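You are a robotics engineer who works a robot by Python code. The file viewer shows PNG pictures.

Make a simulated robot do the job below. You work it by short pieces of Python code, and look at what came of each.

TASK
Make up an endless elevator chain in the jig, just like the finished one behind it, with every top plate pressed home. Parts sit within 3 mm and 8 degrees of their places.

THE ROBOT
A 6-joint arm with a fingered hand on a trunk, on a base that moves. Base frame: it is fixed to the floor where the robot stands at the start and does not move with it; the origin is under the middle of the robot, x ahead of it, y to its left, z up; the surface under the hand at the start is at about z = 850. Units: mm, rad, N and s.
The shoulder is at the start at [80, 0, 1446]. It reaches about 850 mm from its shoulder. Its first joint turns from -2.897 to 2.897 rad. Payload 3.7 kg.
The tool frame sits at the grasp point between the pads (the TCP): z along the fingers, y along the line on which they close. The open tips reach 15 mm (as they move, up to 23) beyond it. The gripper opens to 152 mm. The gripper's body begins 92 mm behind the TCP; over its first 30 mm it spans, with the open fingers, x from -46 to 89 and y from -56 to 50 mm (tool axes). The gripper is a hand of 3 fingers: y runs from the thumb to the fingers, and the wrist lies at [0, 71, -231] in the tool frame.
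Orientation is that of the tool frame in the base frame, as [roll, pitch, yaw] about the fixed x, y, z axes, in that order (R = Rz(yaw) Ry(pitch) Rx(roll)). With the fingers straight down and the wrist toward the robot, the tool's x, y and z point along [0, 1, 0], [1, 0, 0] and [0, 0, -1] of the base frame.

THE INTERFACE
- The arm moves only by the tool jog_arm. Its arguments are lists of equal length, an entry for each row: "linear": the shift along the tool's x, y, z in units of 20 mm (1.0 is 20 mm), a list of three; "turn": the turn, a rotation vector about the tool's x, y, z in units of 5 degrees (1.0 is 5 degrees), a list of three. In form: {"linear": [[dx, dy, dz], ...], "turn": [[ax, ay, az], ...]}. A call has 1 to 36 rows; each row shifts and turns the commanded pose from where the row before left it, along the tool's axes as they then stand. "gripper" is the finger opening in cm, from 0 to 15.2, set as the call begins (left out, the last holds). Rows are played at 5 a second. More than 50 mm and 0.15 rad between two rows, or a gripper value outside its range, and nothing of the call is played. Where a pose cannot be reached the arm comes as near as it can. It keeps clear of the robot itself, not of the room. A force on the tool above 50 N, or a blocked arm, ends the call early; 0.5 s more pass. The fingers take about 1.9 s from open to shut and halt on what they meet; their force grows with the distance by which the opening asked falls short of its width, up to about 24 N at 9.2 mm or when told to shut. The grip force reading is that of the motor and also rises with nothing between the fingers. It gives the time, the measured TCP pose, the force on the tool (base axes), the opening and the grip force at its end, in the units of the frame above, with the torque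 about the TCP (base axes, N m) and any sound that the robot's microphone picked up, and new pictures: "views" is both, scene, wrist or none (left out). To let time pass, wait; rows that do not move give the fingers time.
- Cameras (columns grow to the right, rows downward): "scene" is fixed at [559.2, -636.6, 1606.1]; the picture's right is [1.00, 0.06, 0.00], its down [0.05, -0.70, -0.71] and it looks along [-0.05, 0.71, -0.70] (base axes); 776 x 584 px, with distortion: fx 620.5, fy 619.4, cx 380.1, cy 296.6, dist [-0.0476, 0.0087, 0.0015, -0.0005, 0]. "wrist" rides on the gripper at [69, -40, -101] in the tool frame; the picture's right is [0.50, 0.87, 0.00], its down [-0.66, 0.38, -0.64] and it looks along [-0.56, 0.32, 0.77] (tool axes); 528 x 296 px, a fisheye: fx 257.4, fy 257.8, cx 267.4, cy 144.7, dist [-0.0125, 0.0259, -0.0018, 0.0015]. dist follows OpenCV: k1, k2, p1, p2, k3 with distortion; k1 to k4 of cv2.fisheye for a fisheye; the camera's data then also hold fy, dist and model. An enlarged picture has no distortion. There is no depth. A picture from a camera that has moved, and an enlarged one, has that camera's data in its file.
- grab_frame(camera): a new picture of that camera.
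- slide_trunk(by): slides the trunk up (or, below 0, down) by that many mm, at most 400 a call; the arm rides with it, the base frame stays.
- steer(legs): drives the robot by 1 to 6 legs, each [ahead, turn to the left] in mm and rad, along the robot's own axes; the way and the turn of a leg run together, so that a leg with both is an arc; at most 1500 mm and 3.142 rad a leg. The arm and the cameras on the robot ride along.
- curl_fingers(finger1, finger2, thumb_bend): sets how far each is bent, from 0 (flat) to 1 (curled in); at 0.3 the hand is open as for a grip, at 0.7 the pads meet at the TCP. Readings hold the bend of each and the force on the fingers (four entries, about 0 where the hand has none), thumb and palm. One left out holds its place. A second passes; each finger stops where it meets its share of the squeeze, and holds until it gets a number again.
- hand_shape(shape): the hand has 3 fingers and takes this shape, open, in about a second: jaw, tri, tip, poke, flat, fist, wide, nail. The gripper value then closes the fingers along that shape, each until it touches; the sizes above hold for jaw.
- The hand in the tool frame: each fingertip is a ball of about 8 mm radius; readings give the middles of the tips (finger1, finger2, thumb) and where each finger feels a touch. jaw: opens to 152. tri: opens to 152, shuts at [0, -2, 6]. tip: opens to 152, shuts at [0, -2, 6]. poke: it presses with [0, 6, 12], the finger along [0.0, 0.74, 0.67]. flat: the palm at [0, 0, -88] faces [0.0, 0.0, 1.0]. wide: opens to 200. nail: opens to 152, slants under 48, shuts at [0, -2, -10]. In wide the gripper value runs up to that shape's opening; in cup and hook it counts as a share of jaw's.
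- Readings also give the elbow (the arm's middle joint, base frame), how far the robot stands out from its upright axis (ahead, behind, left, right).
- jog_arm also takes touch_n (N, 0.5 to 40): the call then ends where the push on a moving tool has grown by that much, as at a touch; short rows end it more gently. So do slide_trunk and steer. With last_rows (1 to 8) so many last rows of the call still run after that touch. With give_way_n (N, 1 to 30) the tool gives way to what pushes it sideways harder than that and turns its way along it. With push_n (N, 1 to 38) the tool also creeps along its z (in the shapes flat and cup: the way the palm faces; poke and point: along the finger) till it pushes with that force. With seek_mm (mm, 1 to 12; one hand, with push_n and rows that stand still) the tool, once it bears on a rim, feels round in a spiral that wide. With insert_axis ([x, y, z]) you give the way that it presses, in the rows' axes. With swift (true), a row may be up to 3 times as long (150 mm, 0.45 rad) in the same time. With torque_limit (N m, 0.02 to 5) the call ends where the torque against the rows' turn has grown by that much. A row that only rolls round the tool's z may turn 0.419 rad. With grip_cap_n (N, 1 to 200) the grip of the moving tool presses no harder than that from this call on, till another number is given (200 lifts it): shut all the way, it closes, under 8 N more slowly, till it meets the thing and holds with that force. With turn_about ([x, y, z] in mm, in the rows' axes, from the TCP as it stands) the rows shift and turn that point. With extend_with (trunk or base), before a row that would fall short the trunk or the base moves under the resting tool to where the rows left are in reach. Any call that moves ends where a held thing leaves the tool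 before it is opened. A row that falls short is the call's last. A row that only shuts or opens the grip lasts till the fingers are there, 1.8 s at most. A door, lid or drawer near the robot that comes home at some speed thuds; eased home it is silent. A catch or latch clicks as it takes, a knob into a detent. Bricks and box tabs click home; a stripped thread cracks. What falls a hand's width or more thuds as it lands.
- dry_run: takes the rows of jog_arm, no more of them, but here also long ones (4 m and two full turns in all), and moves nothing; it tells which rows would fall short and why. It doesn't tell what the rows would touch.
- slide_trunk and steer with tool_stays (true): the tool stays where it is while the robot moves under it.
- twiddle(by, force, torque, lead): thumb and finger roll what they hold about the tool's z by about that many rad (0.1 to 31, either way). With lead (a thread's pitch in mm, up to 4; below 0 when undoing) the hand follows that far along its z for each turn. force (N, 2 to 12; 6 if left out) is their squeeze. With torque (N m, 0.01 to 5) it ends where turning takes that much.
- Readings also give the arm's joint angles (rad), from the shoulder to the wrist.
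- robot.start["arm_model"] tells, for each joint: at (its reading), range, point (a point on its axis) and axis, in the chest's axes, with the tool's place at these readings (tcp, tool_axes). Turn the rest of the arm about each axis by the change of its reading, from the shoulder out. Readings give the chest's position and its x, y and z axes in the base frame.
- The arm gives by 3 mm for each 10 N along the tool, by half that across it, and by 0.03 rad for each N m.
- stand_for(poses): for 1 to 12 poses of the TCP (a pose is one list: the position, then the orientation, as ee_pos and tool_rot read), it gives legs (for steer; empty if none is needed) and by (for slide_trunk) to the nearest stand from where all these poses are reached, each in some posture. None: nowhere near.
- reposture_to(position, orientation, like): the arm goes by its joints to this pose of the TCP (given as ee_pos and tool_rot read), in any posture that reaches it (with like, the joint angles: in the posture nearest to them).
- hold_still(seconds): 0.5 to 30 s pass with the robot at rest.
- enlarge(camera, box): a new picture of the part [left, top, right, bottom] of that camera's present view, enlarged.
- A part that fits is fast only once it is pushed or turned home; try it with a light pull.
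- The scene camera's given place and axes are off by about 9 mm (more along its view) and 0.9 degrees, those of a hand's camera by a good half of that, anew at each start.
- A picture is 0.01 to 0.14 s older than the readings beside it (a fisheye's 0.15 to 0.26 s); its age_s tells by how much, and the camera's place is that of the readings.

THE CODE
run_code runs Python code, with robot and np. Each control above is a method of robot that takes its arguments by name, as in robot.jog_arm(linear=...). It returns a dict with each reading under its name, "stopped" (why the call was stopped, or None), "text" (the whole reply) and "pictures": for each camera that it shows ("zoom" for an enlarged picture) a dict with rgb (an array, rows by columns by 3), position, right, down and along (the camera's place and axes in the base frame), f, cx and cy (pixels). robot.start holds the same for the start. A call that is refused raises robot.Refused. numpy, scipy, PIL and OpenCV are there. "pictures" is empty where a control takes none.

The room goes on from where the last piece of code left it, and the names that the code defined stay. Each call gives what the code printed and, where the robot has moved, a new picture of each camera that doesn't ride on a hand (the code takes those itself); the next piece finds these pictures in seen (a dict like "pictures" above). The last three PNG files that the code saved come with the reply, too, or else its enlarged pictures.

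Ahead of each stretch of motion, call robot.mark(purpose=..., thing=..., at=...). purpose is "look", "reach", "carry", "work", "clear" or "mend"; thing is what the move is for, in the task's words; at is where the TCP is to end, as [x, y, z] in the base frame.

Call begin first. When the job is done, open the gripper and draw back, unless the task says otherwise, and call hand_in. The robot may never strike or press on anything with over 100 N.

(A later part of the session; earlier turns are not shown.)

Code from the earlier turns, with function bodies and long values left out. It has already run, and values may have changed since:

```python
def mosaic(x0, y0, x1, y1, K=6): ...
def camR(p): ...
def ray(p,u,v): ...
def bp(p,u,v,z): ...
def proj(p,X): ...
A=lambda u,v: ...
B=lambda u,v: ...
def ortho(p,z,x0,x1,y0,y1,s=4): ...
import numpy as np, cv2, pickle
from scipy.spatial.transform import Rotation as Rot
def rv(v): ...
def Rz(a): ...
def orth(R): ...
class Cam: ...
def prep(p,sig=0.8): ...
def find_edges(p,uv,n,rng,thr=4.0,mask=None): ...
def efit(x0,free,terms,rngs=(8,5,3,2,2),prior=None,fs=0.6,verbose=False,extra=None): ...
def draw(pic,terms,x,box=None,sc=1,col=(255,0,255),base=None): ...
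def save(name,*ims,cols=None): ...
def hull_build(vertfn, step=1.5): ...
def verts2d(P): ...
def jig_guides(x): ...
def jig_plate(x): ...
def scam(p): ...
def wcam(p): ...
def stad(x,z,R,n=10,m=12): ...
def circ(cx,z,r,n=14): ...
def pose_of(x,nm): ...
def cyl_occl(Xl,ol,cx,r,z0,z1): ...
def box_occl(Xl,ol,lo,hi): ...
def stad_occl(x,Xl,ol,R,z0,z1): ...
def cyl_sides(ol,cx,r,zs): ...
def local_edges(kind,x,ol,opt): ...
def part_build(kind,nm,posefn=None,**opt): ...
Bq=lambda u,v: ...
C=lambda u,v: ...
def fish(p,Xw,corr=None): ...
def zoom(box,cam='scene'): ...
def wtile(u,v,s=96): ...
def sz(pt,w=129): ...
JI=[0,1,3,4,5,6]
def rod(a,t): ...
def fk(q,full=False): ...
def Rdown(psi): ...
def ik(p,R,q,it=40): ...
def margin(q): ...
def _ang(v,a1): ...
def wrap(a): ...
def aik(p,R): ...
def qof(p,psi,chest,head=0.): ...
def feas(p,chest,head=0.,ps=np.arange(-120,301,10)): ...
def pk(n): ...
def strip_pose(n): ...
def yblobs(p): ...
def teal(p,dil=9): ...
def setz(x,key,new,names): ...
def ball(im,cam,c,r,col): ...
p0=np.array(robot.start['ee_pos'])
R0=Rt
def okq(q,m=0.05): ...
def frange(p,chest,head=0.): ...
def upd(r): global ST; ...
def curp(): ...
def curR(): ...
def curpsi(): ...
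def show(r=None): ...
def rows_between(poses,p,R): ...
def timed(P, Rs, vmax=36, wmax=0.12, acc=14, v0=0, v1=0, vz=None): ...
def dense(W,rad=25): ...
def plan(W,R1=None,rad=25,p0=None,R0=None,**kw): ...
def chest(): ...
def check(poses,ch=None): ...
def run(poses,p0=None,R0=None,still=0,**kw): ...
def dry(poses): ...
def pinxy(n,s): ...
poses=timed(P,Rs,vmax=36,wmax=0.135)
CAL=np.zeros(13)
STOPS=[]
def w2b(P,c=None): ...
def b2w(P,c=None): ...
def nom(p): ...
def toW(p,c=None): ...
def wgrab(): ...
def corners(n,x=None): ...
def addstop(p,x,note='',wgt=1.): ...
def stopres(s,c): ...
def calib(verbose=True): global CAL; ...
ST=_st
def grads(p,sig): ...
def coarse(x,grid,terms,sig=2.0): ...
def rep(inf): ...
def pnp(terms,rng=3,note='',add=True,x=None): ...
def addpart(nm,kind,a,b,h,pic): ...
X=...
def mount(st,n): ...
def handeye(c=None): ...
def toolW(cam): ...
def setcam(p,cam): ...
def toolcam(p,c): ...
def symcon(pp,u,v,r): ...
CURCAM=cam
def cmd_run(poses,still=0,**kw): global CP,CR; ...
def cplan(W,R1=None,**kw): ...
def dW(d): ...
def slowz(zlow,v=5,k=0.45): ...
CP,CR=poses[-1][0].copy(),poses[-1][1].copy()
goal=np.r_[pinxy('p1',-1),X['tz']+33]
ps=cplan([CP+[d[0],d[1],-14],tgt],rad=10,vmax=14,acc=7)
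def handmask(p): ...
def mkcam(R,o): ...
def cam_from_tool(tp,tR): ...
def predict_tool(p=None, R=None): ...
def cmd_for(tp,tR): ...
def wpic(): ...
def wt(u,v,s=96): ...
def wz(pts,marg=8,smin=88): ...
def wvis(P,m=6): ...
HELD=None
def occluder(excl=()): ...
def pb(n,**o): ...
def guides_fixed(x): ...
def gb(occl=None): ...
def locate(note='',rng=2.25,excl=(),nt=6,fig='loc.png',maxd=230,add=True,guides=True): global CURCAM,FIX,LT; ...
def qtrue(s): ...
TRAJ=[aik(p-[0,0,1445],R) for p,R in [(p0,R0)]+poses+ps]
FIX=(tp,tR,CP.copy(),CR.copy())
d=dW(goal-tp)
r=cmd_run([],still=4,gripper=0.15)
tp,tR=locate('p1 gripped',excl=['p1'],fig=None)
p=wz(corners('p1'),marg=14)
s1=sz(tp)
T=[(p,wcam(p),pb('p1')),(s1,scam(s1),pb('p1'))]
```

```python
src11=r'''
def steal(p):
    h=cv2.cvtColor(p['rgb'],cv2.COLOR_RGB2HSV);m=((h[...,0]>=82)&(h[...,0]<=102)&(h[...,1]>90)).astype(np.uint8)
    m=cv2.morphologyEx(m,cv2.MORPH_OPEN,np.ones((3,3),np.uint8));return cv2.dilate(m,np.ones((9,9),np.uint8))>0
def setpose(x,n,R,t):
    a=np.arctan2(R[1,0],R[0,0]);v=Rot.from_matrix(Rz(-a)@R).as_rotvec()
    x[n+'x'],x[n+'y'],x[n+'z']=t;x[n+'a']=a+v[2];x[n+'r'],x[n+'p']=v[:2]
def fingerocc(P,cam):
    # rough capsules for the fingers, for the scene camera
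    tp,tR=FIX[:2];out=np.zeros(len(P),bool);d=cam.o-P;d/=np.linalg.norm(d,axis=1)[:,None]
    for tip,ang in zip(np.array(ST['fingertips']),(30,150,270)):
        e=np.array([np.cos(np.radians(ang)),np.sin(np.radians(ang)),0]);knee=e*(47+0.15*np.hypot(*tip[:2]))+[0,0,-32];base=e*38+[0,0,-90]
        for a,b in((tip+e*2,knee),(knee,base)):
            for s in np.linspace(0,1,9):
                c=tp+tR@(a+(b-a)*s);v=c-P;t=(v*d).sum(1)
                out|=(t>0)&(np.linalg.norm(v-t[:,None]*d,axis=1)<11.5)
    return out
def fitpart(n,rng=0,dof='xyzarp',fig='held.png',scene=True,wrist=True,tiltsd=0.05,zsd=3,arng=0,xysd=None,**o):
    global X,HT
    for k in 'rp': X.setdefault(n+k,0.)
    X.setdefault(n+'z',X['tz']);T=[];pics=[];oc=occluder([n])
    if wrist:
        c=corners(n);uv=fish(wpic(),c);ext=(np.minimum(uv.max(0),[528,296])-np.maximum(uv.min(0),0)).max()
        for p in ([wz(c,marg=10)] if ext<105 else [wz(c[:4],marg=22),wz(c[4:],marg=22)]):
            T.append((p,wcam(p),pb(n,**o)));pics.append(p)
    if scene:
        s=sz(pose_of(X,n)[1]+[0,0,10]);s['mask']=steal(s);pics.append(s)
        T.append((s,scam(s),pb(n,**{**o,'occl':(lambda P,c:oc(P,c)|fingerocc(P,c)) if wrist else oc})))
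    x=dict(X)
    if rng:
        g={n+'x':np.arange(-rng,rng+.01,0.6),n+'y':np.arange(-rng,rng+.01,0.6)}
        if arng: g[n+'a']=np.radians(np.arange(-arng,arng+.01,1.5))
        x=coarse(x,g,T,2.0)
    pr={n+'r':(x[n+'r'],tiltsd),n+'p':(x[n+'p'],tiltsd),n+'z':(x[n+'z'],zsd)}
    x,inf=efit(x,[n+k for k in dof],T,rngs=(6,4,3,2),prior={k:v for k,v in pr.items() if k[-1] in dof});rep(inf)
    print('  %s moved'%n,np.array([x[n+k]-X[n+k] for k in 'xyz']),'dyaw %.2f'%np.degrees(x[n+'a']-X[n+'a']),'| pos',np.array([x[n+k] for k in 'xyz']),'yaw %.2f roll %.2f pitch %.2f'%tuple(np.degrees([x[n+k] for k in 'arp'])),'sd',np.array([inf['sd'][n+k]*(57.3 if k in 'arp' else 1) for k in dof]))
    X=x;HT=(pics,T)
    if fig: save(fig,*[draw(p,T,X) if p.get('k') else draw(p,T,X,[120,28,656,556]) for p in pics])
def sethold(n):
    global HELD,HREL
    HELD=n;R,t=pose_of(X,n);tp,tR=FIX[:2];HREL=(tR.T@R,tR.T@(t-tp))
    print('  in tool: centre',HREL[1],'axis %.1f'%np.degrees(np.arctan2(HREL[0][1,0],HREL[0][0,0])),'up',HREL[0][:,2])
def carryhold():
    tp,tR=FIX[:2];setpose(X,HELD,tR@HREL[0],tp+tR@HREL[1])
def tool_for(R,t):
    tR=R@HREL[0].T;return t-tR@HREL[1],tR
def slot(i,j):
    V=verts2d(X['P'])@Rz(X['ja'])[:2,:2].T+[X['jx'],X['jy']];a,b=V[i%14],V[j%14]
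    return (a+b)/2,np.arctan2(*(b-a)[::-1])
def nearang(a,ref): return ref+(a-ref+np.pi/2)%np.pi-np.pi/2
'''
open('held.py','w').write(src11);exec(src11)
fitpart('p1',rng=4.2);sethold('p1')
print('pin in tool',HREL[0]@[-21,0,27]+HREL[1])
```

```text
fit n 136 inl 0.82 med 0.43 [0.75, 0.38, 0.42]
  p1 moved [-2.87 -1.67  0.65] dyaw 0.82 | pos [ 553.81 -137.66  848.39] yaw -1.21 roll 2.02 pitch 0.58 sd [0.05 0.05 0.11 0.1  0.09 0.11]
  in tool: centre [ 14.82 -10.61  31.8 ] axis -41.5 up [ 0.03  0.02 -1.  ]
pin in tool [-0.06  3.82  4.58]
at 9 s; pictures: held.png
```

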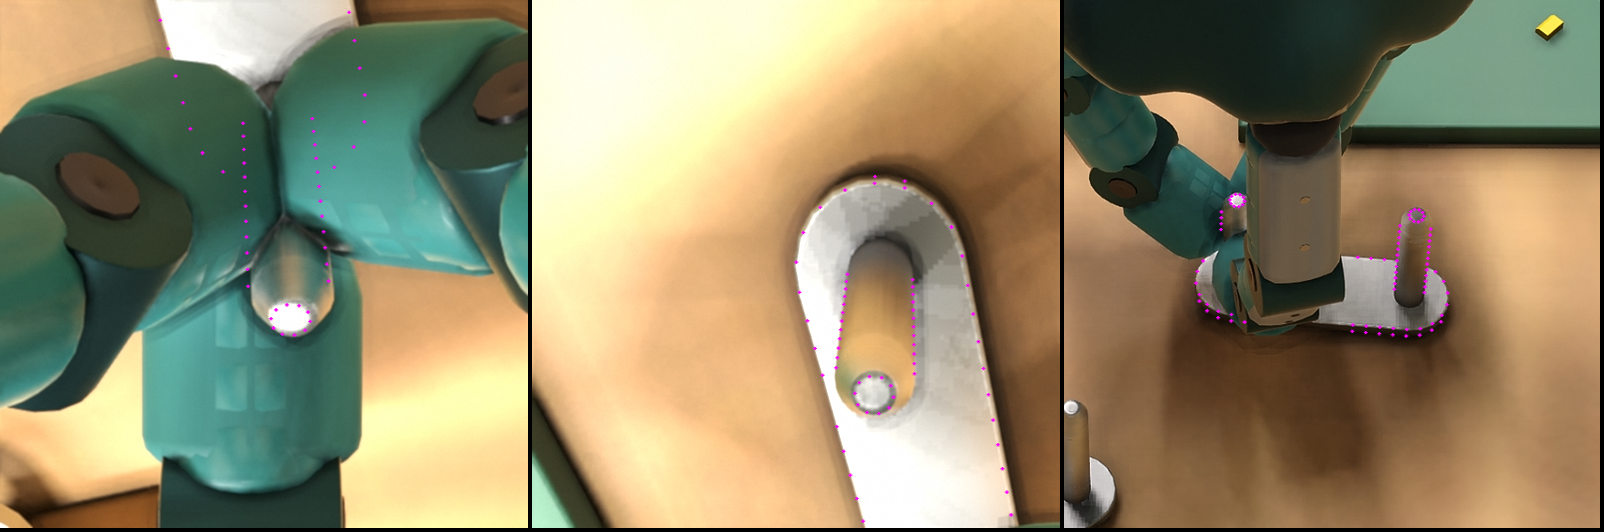

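```python
c,a=slot(12,13);a=nearang(a,X['p1a']);tpg,tRg=tool_for(Rz(a),np.r_[c,X['jz']+7]);gp,gR=cmd_for(tpg,tRg);print(gp)
robot.mark(purpose='carry',thing='pin link',at=(gp-[0,0,7]).tolist())
ps=cplan([CP+[0,0,28]],vmax=14,acc=6);r=cmd_run(ps,still=1);print(r['fingertips'])
tp,tR=locate('p1 lifted',fig=None);carryhold();fitpart('p1');sethold('p1')
```

```text
[572.93 175.18 892.98]
t10.4 pos [529.8, -134.8, 907.1] rot [179.97   0.11 -42.  ] F [0.1, -0.1, -0.4] M [0.01, 0.01, 0.0] w 0.7 gf 16.8 ff [16.3, 14.4, 0.0, 0.1, 14.4, 0.0] stop None
   reading-cmd [ 1.69 -1.29  0.15]
[[9.0, 5.1, 6.1], [-7.9, 5.2, 5.2], [-0.3, -5.3, 6.2]]
  fit n 644 inl 0.91 med 0.28 [0.5, 0.53, 0.24, 0.24, 0.43, None, 0.42, 0.35]
  pnp [ 2.4  -0.55 -0.96 -0.12 -0.85  0.53] sd [0.46 0.23 0.12 0.06 0.09 0.03]
  tool in W [ 535.76 -135.41  907.7 ] [179.96   0.09 -42.77] vs predicted [ 0.07  0.03 -0.76] [-0.49  2.57 -0.38]
  fit n 142 inl 0.86 med 0.36 [0.37, 0.31, 0.38]
  p1 moved [-0.11 -0.49 -0.38] dyaw -0.08 | pos [ 553.67 -138.15  875.5 ] yaw -1.32 roll 1.02 pitch 1.48 sd [0.04 0.03 0.06 0.06 0.07 0.09]
  in tool: centre [ 15.06 -10.17  32.18] axis -41.5 up [ 0.03 -0.   -1.  ]
at 10 s; pictures: scene, held.png
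```

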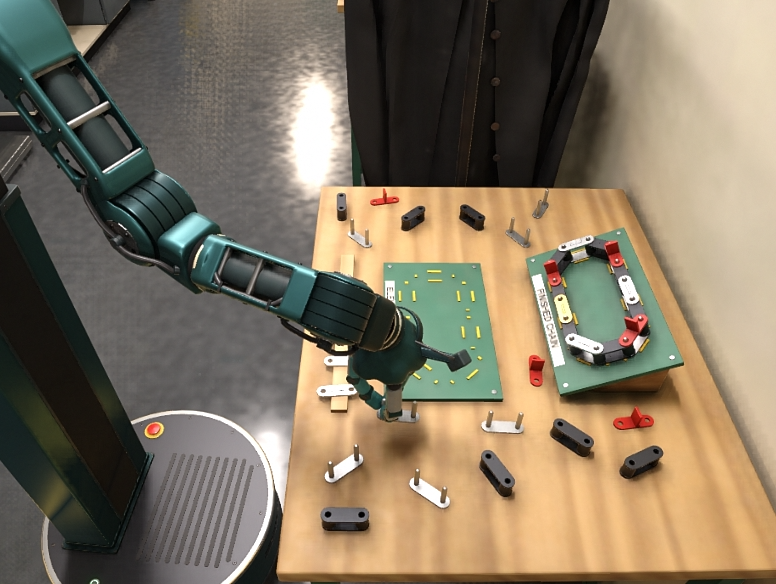

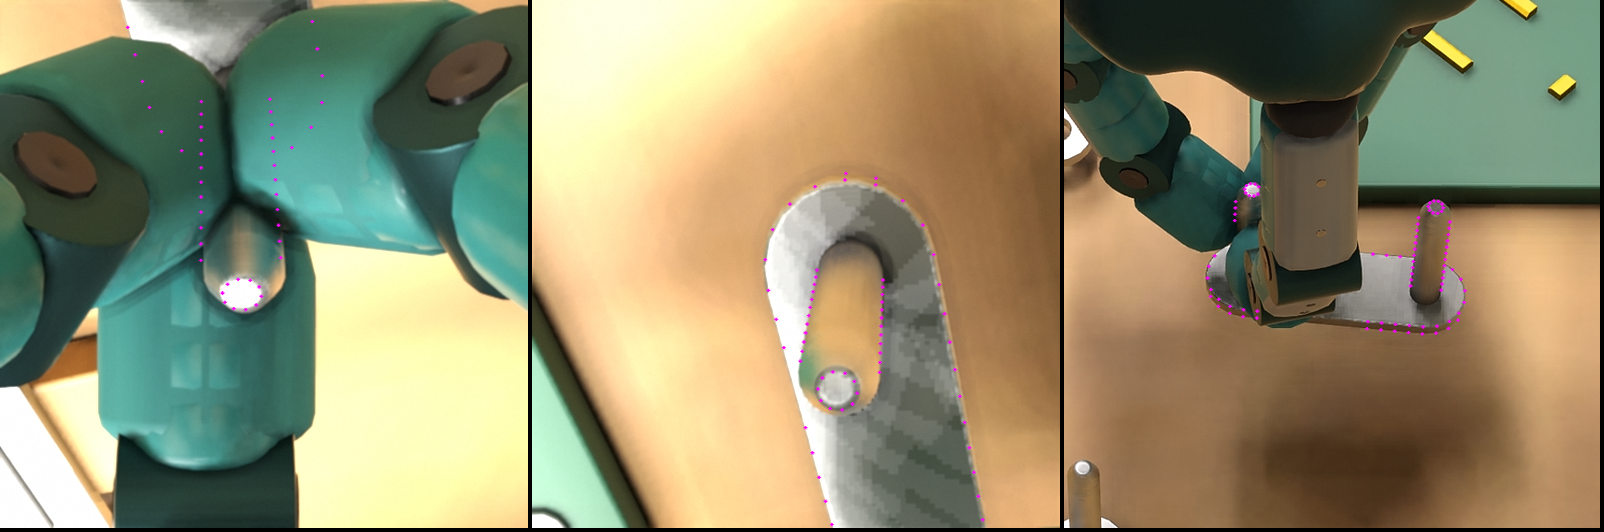

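```python
tpg,tRg=tool_for(Rz(a),np.r_[c,X['jz']+8]);gp,gR=cmd_for(tpg,tRg)
ps=cplan([np.r_[gp[:2],CP[2]+2],gp],gR,rad=[(50,14)],vmax=34,acc=9);print(check(ps))
r=cmd_run(ps,still=2)
tp,tR=locate('hover K6',rng=3.75);carryhold();fitpart('p1',rng=1.2);sethold('p1')
print('target',c,np.degrees(a))
```

```text
rows 13 margins [2.44 1.53 1.   2.2  0.57 0.67] elbow x 236 maxdq 0.08
t13.9 pos [572.7, 174.4, 895.3] rot [-179.74   -2.01  -36.67] F [-0.1, 0.3, -0.4] M [0.05, 0.03, 0.0] w 0.7 gf 16.8 ff [17.6, 15.9, 0.0, 0.1, 13.9, 0.0] stop None
   reading-cmd [ 0.15 -0.66  0.4 ]
  fit n 591 inl 0.91 med 0.34 [0.27, None, 0.2, 0.35, 0.43, 0.5, 0.63, None, 0.19, 0.34, 0.41]
  pnp [-6.13 -1.58 -1.27 -0.48  0.92 -1.18] sd [0.58 0.18 0.13 0.04 0.11 0.04]
  tool in W [585.32 175.93 896.69] [-179.75   -2.06  -37.55] vs predicted [0.71 0.18 1.01] [-2.81 -5.81  0.06]
  fit n 155 inl 0.85 med 0.29 [1.04, 0.3, 0.28]
  p1 moved [-0.67 -0.08 -0.33] dyaw -0.04 | pos [603.78 174.15 864.79] yaw 3.86 roll -0.20 pitch 0.87 sd [0.03 0.04 0.05 0.09 0.06 0.09]
  in tool: centre [14.56 -9.7  32.49] axis -41.4 up [ 0.05 -0.02 -1.  ]
target [603.56 174.13] 3.904413870960428
at 14 s; pictures: scene, loc.png, held.png
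```

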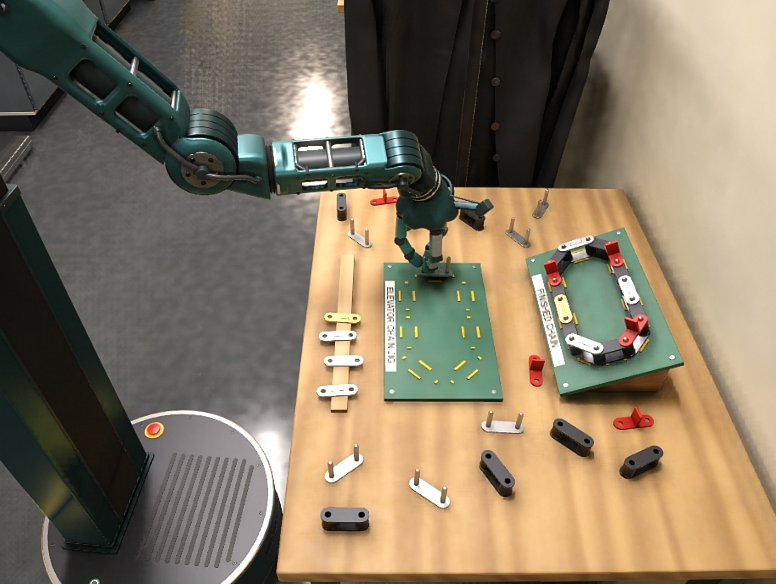

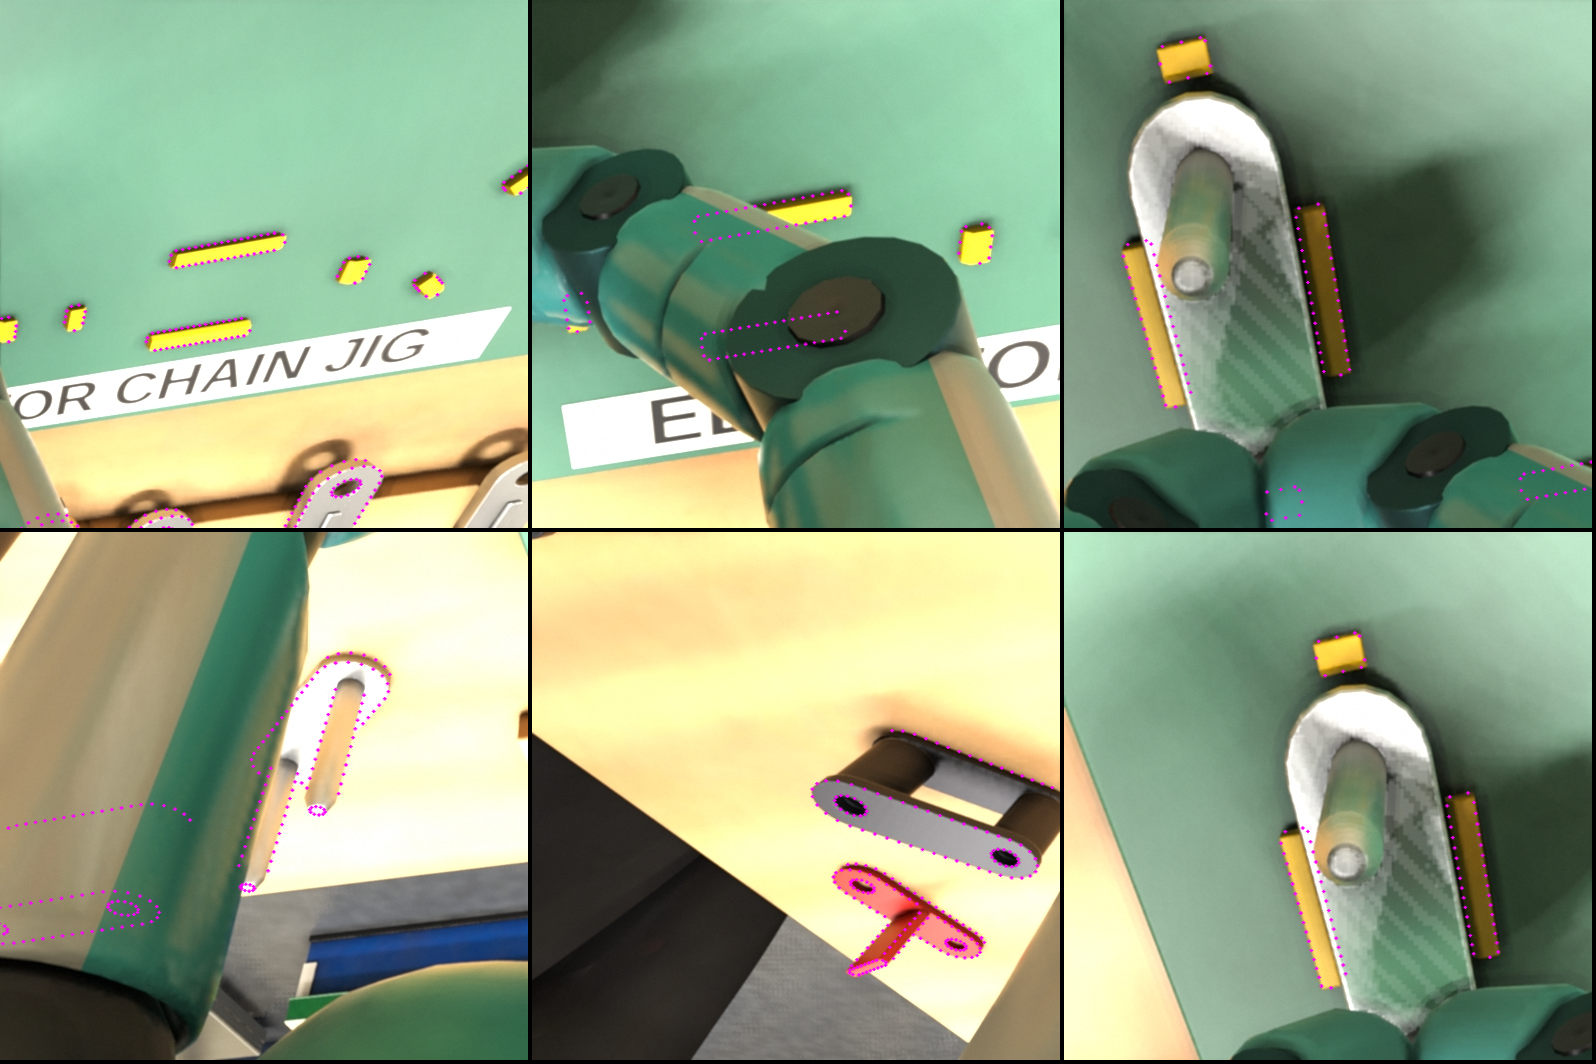

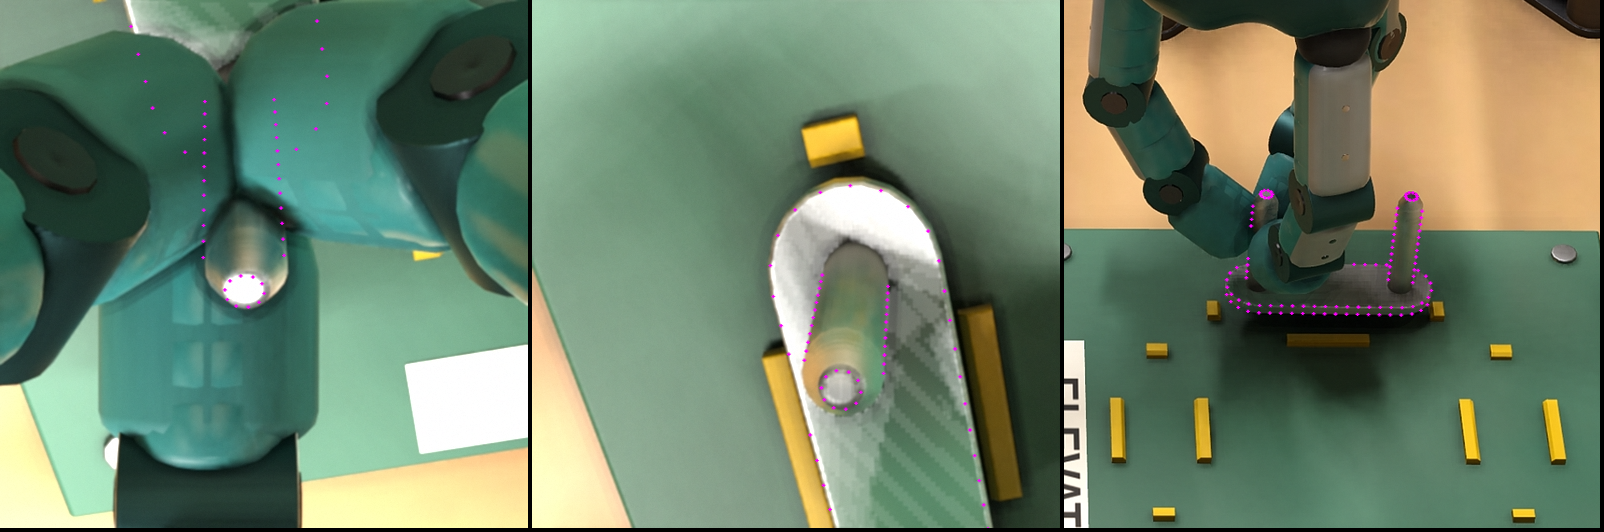

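```python
d=dW(np.r_[c,X['jz']-0.7]-pose_of(X,'p1')[1]);print(d)
ps=[(CP+d*np.array([1,1,f]),CR) for f in (0.3,0.62,0.86,1.0)]
r=cmd_run(ps,still=1)
tp,tR=locate('down K6',fig=None);carryhold();fitpart('p1',rng=1.2);sethold('p1')
```

```text
[-0.22 -0.03 -9.4 ]
t15.4 pos [573.4, 176.3, 886.8] rot [-179.68   -2.06  -36.9 ] F [-0.7, 0.4, 2.0] M [-0.03, -0.01, 0.0] w 1.4 gf 16.6 ff [19.8, 17.3, 0.1, 0.1, 14.6, 0.0] stop None
   reading-cmd [1.08 1.27 1.3 ]
  fit n 483 inl 0.86 med 0.47 [0.32, None, 0.26, 0.38, 0.57, 0.54, 0.64, None, 0.53, 0.42]
  pnp [-0.91  0.15  0.29  0.06  0.06 -0.42] sd [0.89 0.53 0.35 0.1  0.17 0.1 ]
  tool in W [585.4  175.84 887.5 ] [-179.71   -2.1   -37.54] vs predicted [ 0.3  -0.07  0.3 ] [ 0.18 -0.94  0.15]
  fit n 130 inl 0.72 med 0.64 [1.21, 0.47, 0.74]
  p1 moved [0.82 0.56 0.76] dyaw -0.42 | pos [604.71 174.63 856.37] yaw 3.45 roll 0.78 pitch 0.08 sd [0.09 0.08 0.15 0.17 0.18 0.18]
  in tool: centre [ 14.9  -10.65  31.75] axis -41.0 up [ 0.05  0.   -1.  ]
at 15 s; pictures: scene, held.png
```

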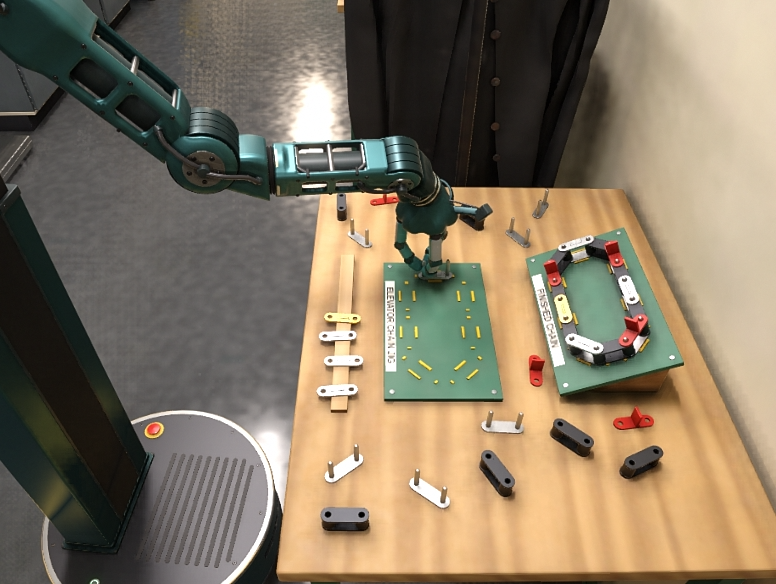

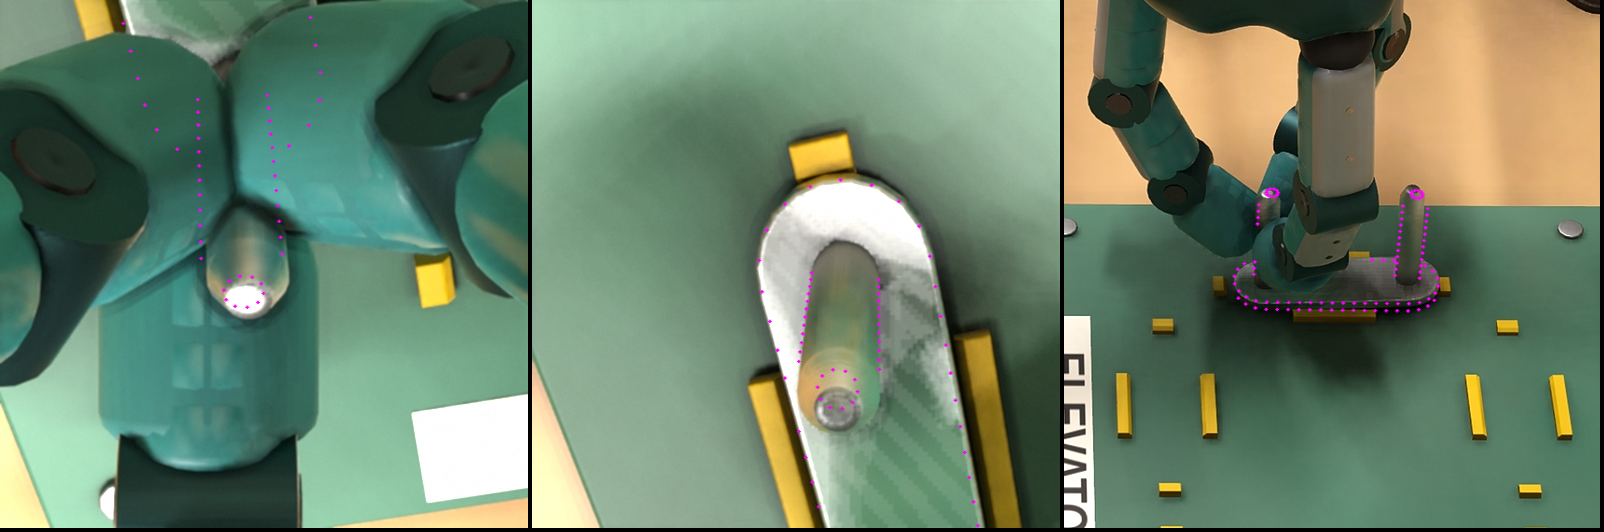

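```python
pics,T=HT
y=coarse(X,{'p1p':np.radians(np.arange(-4,1.1,0.7)),'p1x':np.arange(-1.2,1.3,0.4),'p1z':np.arange(-0.5,2.1,0.5),'p1y':[-0.5,0,0.5]},T,1.5)
y,inf=efit(y,['p1'+k for k in 'xyzarp'],T,rngs=(4,3,2));rep(inf)
print([round(y['p1'+k],2) for k in 'xyz'],np.degrees([y['p1'+k] for k in 'arp']))
save('a.png',*[draw(p,T,y) if p.get('k') else draw(p,T,y,[220,150,560,400],2) for p in pics])
```

```text
fit n 151 inl 0.82 med 0.37 [0.41, 0.33, 0.41]
[np.float64(605.0), np.float64(174.51), np.float64(856.72)] [ 3.68  0.26 -2.42]
at 15 s; pictures: a.png
```

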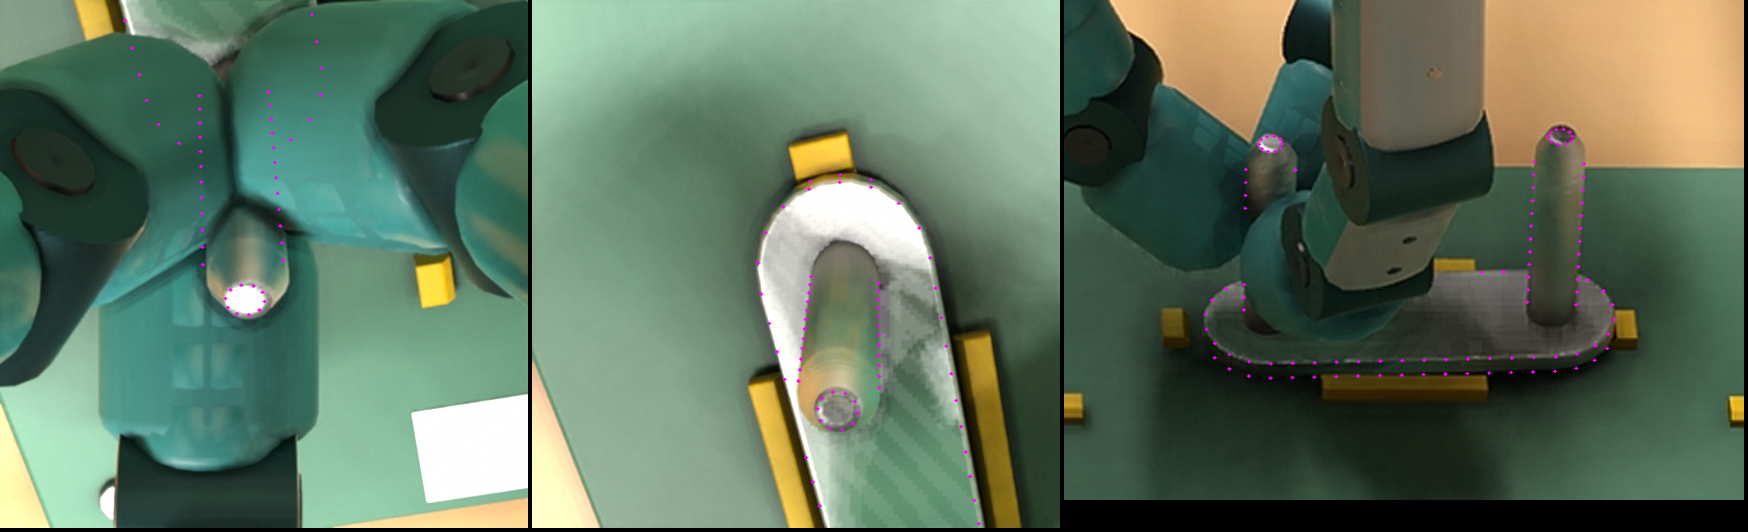

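```python
X=y
robot.mark(purpose='mend',thing='pin link',at=(CP+[-1.6,-0.3,0.4]).tolist())
r=cmd_run([(CP+[-0.8,-0.15,0.5],CR),(CP+[-1.7,-0.35,0.4],CR)])
robot.mark(purpose='clear',thing='pin link',at=CP.tolist())
r=cmd_run([],still=2,gripper=2.4)
HELD=None;setpose(X,'p1',Rz(a),np.r_[c,X['jz']])
tp,tR=locate('open K6',fig=None,excl=['p1']);fitpart('p1',rng=1.8,arng=1.5)
```

```text
t16.3 pos [573.4, 174.9, 886.8] rot [-179.68   -2.06  -36.9 ] F [1.3, 0.6, 2.0] M [-0.04, -0.02, -0.03] w 1.4 gf 23.3 ff [19.9, 16.5, 0.0, 0.0, 14.2, 0.1] stop None
   reading-cmd [2.78 0.22 0.9 ]
t17.6 pos [572.0, 174.7, 885.4] rot [-179.79   -2.06  -36.78] F [0.3, 0.3, 0.4] M [0.0, 0.01, -0.01] w 25.3 gf 0.1 ff [0.1, 0.0, 0.0, 0.0, 0.0, 0.0] stop None
   reading-cmd [ 1.38  0.02 -0.5 ]
  fit n 601 inl 0.89 med 0.36 [0.27, None, 0.13, 0.37, 0.39, 0.59, 0.6, None, 0.52, 0.28, 0.39]
  pnp [ 2.28 -0.8  -0.36  0.54 -1.22  2.03] sd [0.62 0.2  0.13 0.05 0.11 0.04]
  tool in W [583.05 174.9  885.74] [-179.81   -2.01  -37.53] vs predicted [-0.63 -0.6  -2.17] [-0.54  2.37  0.18]
  fit n 194 inl 0.82 med 0.31 [0.34, 0.25, 0.32]
  p1 moved [-0.6  -0.32 -0.1 ] dyaw 0.84 | pos [602.96 173.82 855.9 ] yaw 4.74 roll -0.01 pitch -0.09 sd [0.03 0.02 0.04 0.03 0.06 0.08]
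at 18 s; pictures: scene, held.png
```

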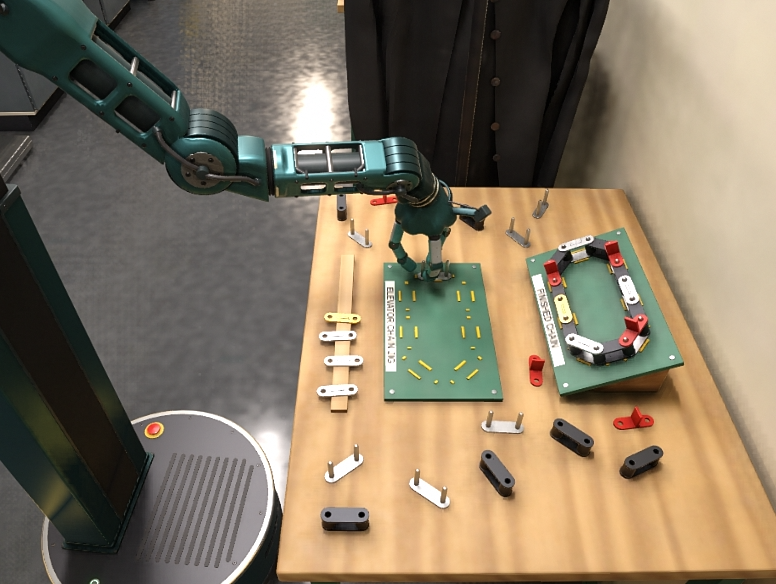

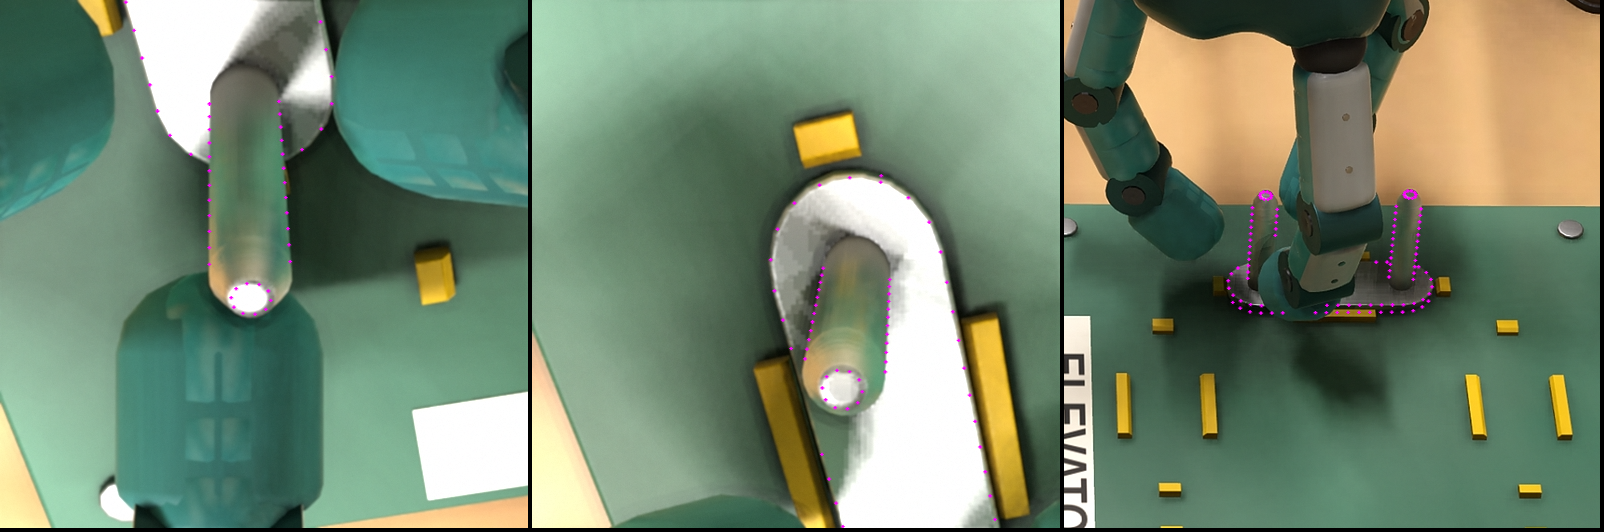

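```python
for k in 'rp': X['p1'+k]=0.
X['p1z']=X['jz']
calib(False);print(CAL)
def errs(n=99):
    for s in STOPS[-n:]:
        tp,tR=toolW(mkcam(s['R'],s['o']))
        print('%-14s'%s['note'],s['cp'],'true-cmd',w2b(tp)-s['cp'],1e3*Rot.from_matrix(rv(CAL[6:9]*1e-3)@tR@s['cR'].T).as_rotvec(),'read-true',np.array(s['st']['ee_pos'])-w2b(tp))
errs()
def refix():
    global FIX
    FIX=(*toolW(CURCAM),FIX[2],FIX[3])
refix()
def pin_grasp(n,s,psi):
    tR=Rdown(np.radians(psi));tp=np.r_[pinxy(n,s),X['tz']+33]-tR@[0,2.5,0]
    return tp,tR
tpg,tRg=pin_grasp('p5',-1,40);gp,gR=cmd_for(tpg,tRg)
ps=cplan([np.r_[CP[:2],930],np.r_[gp[:2],930],gp],gR,rad=[(16,40),(45,20)],vmax=36,acc=12,vz=lambda P:np.where(np.linalg.norm(P[:,:2]-gp[:2],axis=1)<5,4+0.5*(P[:,2]-gp[2]),99));print(check(ps))
print(np.array([np.r_[p,np.degrees(np.arctan2(R[1,0],R[0,0]))] for p,R in ps]))
```

```text
[  1.25  -2.98   0.77   1.46   2.11  -3.69  -0.95   0.04  15.44 -10.58   0.41  -0.33  -9.84]
start          [535.6  28.  922.5] true-cmd [ 0.13 -0.22 -0.19] [0.09 0.15 0.85] read-true [-0.13  0.22  0.19]
at p1 settled  [ 526.91 -131.43  878.95] true-cmd [ 0.45 -0.31  1.27] [-0.09 -1.02  0.26] read-true [0.94 0.44 0.58]
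p1 gripped     [ 528.11 -133.51  878.95] true-cmd [ 0.33 -0.48  0.61] [ 0.3  -1.7  -0.06] read-true [1.76 1.1  0.54]
p1 lifted      [ 528.11 -133.51  906.95] true-cmd [ 0.39 -0.44 -0.13] [-0.22  0.86 -0.44] read-true [ 1.3  -0.85  0.28]
hover K6       [572.55 175.06 894.9 ] true-cmd [ 0.27 -0.06  0.72] [-2.96 -5.03 -0.39] read-true [-0.12 -0.6  -0.31]
down K6        [572.32 175.03 885.5 ] true-cmd [ 0.57 -0.13  1.01] [-2.77 -5.96 -0.24] read-true [0.5  1.4  0.29]
open K6        [570.62 174.68 885.9 ] true-cmd [-0.04 -0.74 -1.13] [-3.35 -3.59 -0.06] read-true [1.42 0.76 0.64]
rows 18 margins [2.33 1.61 0.9  2.16 0.26 0.64] elbow x 253 maxdq 0.11
[[570.62 174.68 892.05 -36.78]
 [570.62 174.68 909.5  -36.78]
 [559.73 183.58 927.29 -33.06]
 [545.43 195.26 929.83 -26.39]
 [533.69 204.86 930.   -19.71]
 [523.12 213.49 930.   -13.04]
 [513.18 221.61 930.    -6.36]
 [503.54 229.49 930.     0.31]
 [493.96 237.32 930.     6.98]
 [484.21 245.29 930.    13.66]
 [474.02 253.61 930.    20.33]
 [462.99 262.62 929.91  27.  ]
 [450.3  272.98 928.59  33.68]
 [436.37 284.37 922.16  39.37]
 [431.44 288.39 904.72  40.89]
 [431.44 288.39 892.56  40.89]
 [431.44 288.39 885.07  40.89]
 [431.44 288.39 881.09  40.89]]
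at 18 s; pictures: none, as the robot has not moved
```

```python
src12=r'''
BIAS=np.array([0.3,-0.35,0.3])
def cmd_glob(tp,tR): return w2b(tp)-BIAS,orth(rv(CAL[6:9]*1e-3)@tR)
def transit(gp,gR,zt,up=16,dn=16,vend=3,kend=0.5,vstart=8,via=(),vmax=38,**kw):
    p0=CP.copy()
    def vz(P):
        v=np.where(np.linalg.norm(P[:,:2]-gp[:2],axis=1)<4,vend+kend*np.maximum(P[:,2]-gp[2],0),99)
        return np.minimum(v,np.where(np.linalg.norm(P[:,:2]-p0[:2],axis=1)<4,vstart+0.8*np.maximum(P[:,2]-p0[2],0),99))
    W=[];rad=[]
    if zt-CP[2]>1: W.append(np.r_[CP[:2],zt]);rad.append((up,45))
    for v in via: W.append(np.array(v,float));rad.append((60,60))
    if zt-gp[2]>1: W.append(np.r_[gp[:2],zt]);rad.append((45,dn))
    ps=cplan(W+[gp],gR,rad=rad,vmax=vmax,acc=12,vz=vz,**kw);c=check(ps);print(' path:',c)
    assert 'OUT' not in c
    return ps
def pathok(ps,m=0.04):
    c,h=chest();qs=[aik(Rz(-h)@(p-c),Rz(-h)@R) for p,R in ps]
    ok=all(q is not None and margin(q).min()>m and fk(q,True)[2][2][0]>0 for q in qs) and np.abs(np.diff(np.array(qs),axis=0)).max()<0.5
    assert ok,'path not feasible'
def fix_glob():
    global FIX
    FIX=(b2w(CP+BIAS),rv(CAL[6:9]*1e-3).T@CR,CP.copy(),CR.copy())
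'''
open('mot3.py','w').write(src12);exec(src12)
gp,gR=cmd_glob(tpg,tRg);ps=transit(gp,gR,933);pathok(ps)
robot.mark(purpose='reach',thing='pin link',at=gp.tolist())
r=cmd_run(ps,still=1);fix_glob()
tp,tR=locate('at p5');fitpart('p5',dof='xya');print('off',pin_grasp('p5',-1,40)[0]-tp)
```

```text
path: rows 19 margins [2.33 1.61 0.91 2.16 0.25 0.64] elbow x 251 maxdq 0.11
t21.8 pos [433.7, 286.7, 880.1] rot [179.85   0.11  40.91] F [1.1, 1.0, -0.2] M [0.01, 0.03, -0.01] w 25.2 gf 0.0 ff [0.0, 0.1, 0.1, 0.1, 0.1, 0.1] stop None
   reading-cmd [ 2.6  -1.3   0.44]
  fit n 653 inl 0.91 med 0.29 [0.25, 0.29, 0.28, 0.62, 0.42, 0.41]
  pnp [ 1.21 -1.2  -1.89 -0.19 -0.04 -0.22] sd [0.29 0.25 0.14 0.04 0.04 0.05]
  tool in W [443.97 291.96 880.98] [179.86  -0.    39.96] vs predicted [-0.    0.05  0.24] [-1.87 -1.6  -0.67]
  fit n 203 inl 0.90 med 0.30 [0.39, 0.24, 0.26]
  p5 moved [-0.12  0.1   0.  ] dyaw 0.08 | pos [460.67 275.82 847.74] yaw -43.12 roll 0.00 pitch 0.00 sd [0.01 0.03 0.05]
off [-0.14  0.04 -0.24]
at 22 s; pictures: scene, loc.png, held.png
```

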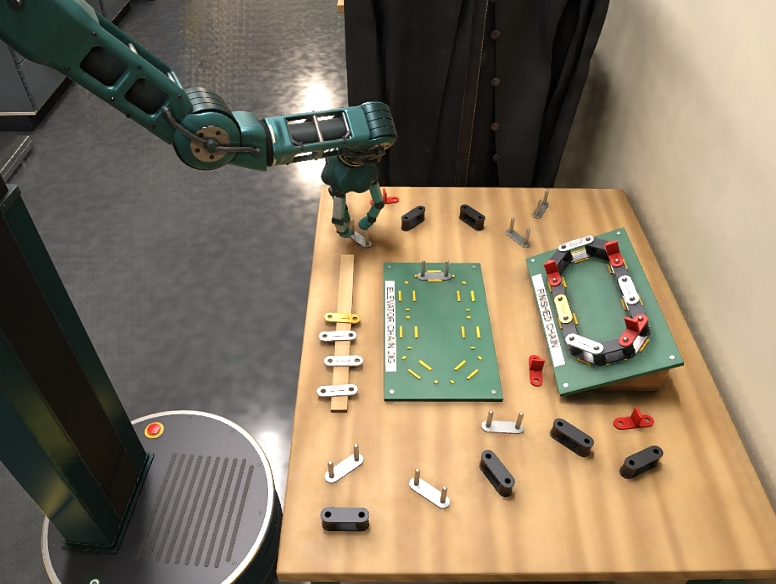

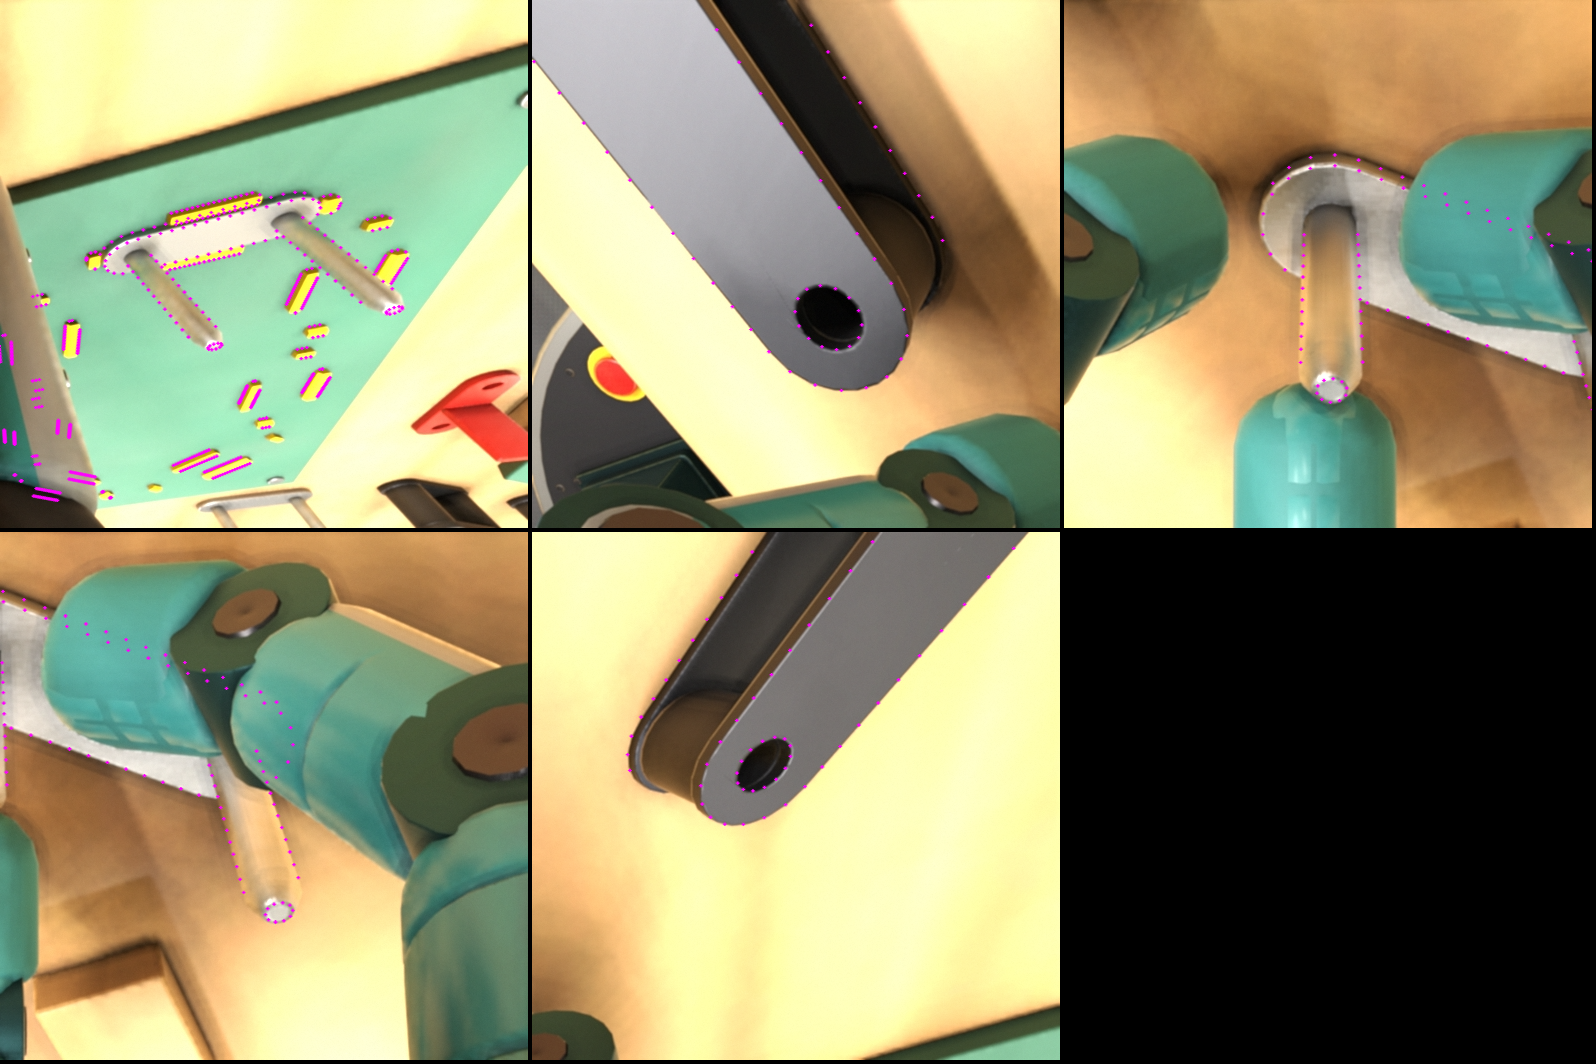

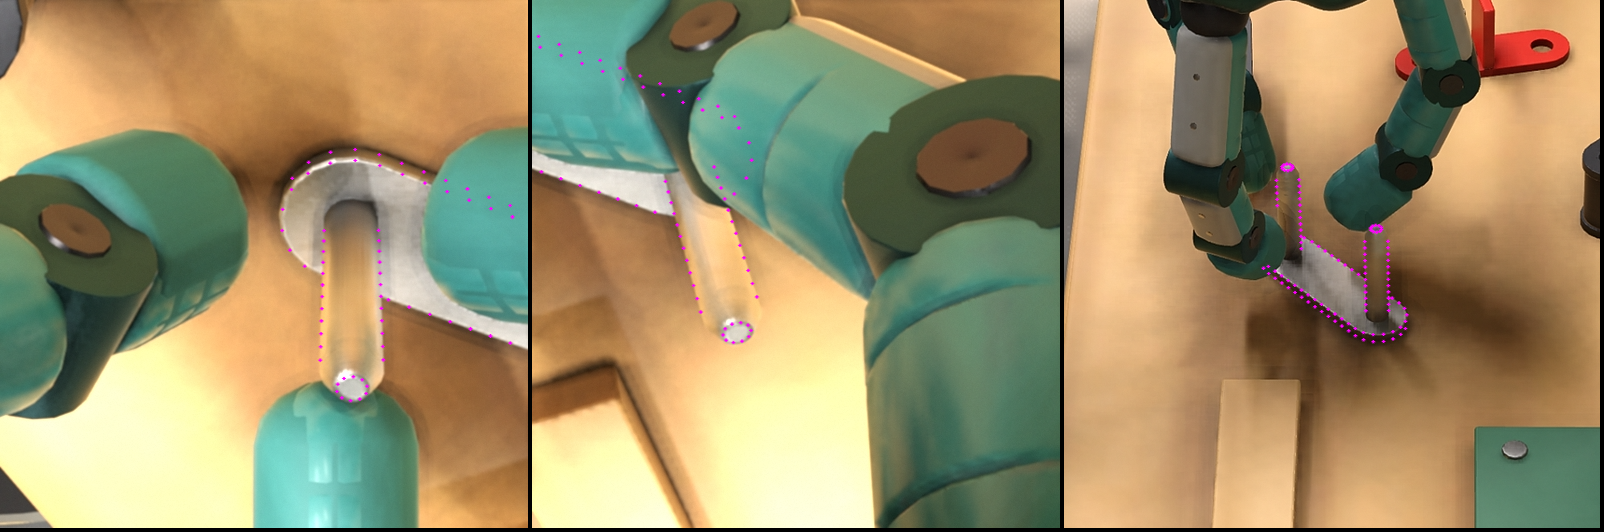

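```python
def fithand(n,rng=1.2,trng=3,**kw):
    # fit a held or just placed part, with a search over shift and then over tilt
    global X
    fitpart(n,rng=rng,**kw);pics,T=HT
    al=np.concatenate(efit(X,[n+'x'],T,rngs=(6,))[1]['rs']);q=(np.abs(al)<1.2).mean()
    if q<0.8 and trng:
        print('  quality',q,'-> tilt search')
        g={n+'p':np.radians(np.arange(-trng,trng+.1,1)),n+'r':np.radians(np.arange(-trng,trng+.1,1.5)),n+'x':[-.8,0,.8],n+'y':[-.8,0,.8],n+'z':[-.8,0,.8]}
        y=coarse(X,g,T,1.8);y,inf=efit(y,[n+k for k in 'xyzarp'],T,rngs=(5,3,2));rep(inf);X=y
        print('  ->',np.array([X[n+k] for k in 'xyz']),'yaw %.2f roll %.2f pitch %.2f'%tuple(np.degrees([X[n+k] for k in 'arp'])))
        save('held.png',*[draw(p,T,X) if p.get('k') else draw(p,T,X,[120,28,656,556]) for p in pics])
r=cmd_run([],still=2,gripper=0.22);print(r['fingertips'])
tp,tR=locate('p5 gripped',excl=['p5'],fig=None);fithand('p5',rng=2.4,arng=1.5);sethold('p5')
```

```text
t23.5 pos [433.6, 286.7, 880.3] rot [179.85   0.06  40.74] F [-0.6, -0.4, 0.3] M [-0.05, -0.03, 0.01] w 2.2 gf 23.9 ff [24.3, 21.6, 0.1, 0.1, 17.7, 0.0] stop None
   reading-cmd [ 2.5  -1.3   0.64]
[[9.7, 5.3, 5.9], [-5.4, 1.9, 5.4], [0.2, -6.0, 3.5]]
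  fit n 533 inl 0.93 med 0.24 [0.22, 0.28, 0.25, 0.3]
  pnp [-1.3  -0.75 -1.13 -0.24 -1.03  1.19] sd [0.3  0.25 0.16 0.05 0.03 0.04]
  tool in W [443.9  292.16 879.3 ] [179.83  -0.1   39.94] vs predicted [-0.07  0.2  -1.68] [ 0.78 -1.67 -0.37]
  fit n 135 inl 0.80 med 0.43 [0.51, 0.59, 0.41]
  p5 moved [0.85 1.43 0.36] dyaw -1.64 | pos [461.52 277.25 848.1 ] yaw -44.76 roll -0.23 pitch 0.77 sd [0.07 0.09 0.06 0.12 0.14 0.17]
  quality 0.6482758620689655 -> tilt search
  fit n 135 inl 0.81 med 0.43 [0.34, 0.74, 0.39]
  -> [461.51 277.25 848.11] yaw -44.74 roll -0.18 pitch 0.89
  in tool: centre [ 3.87 22.64 31.26] axis 84.7 up [ 0.01  0.02 -1.  ]
at 24 s; pictures: scene, held.png
```

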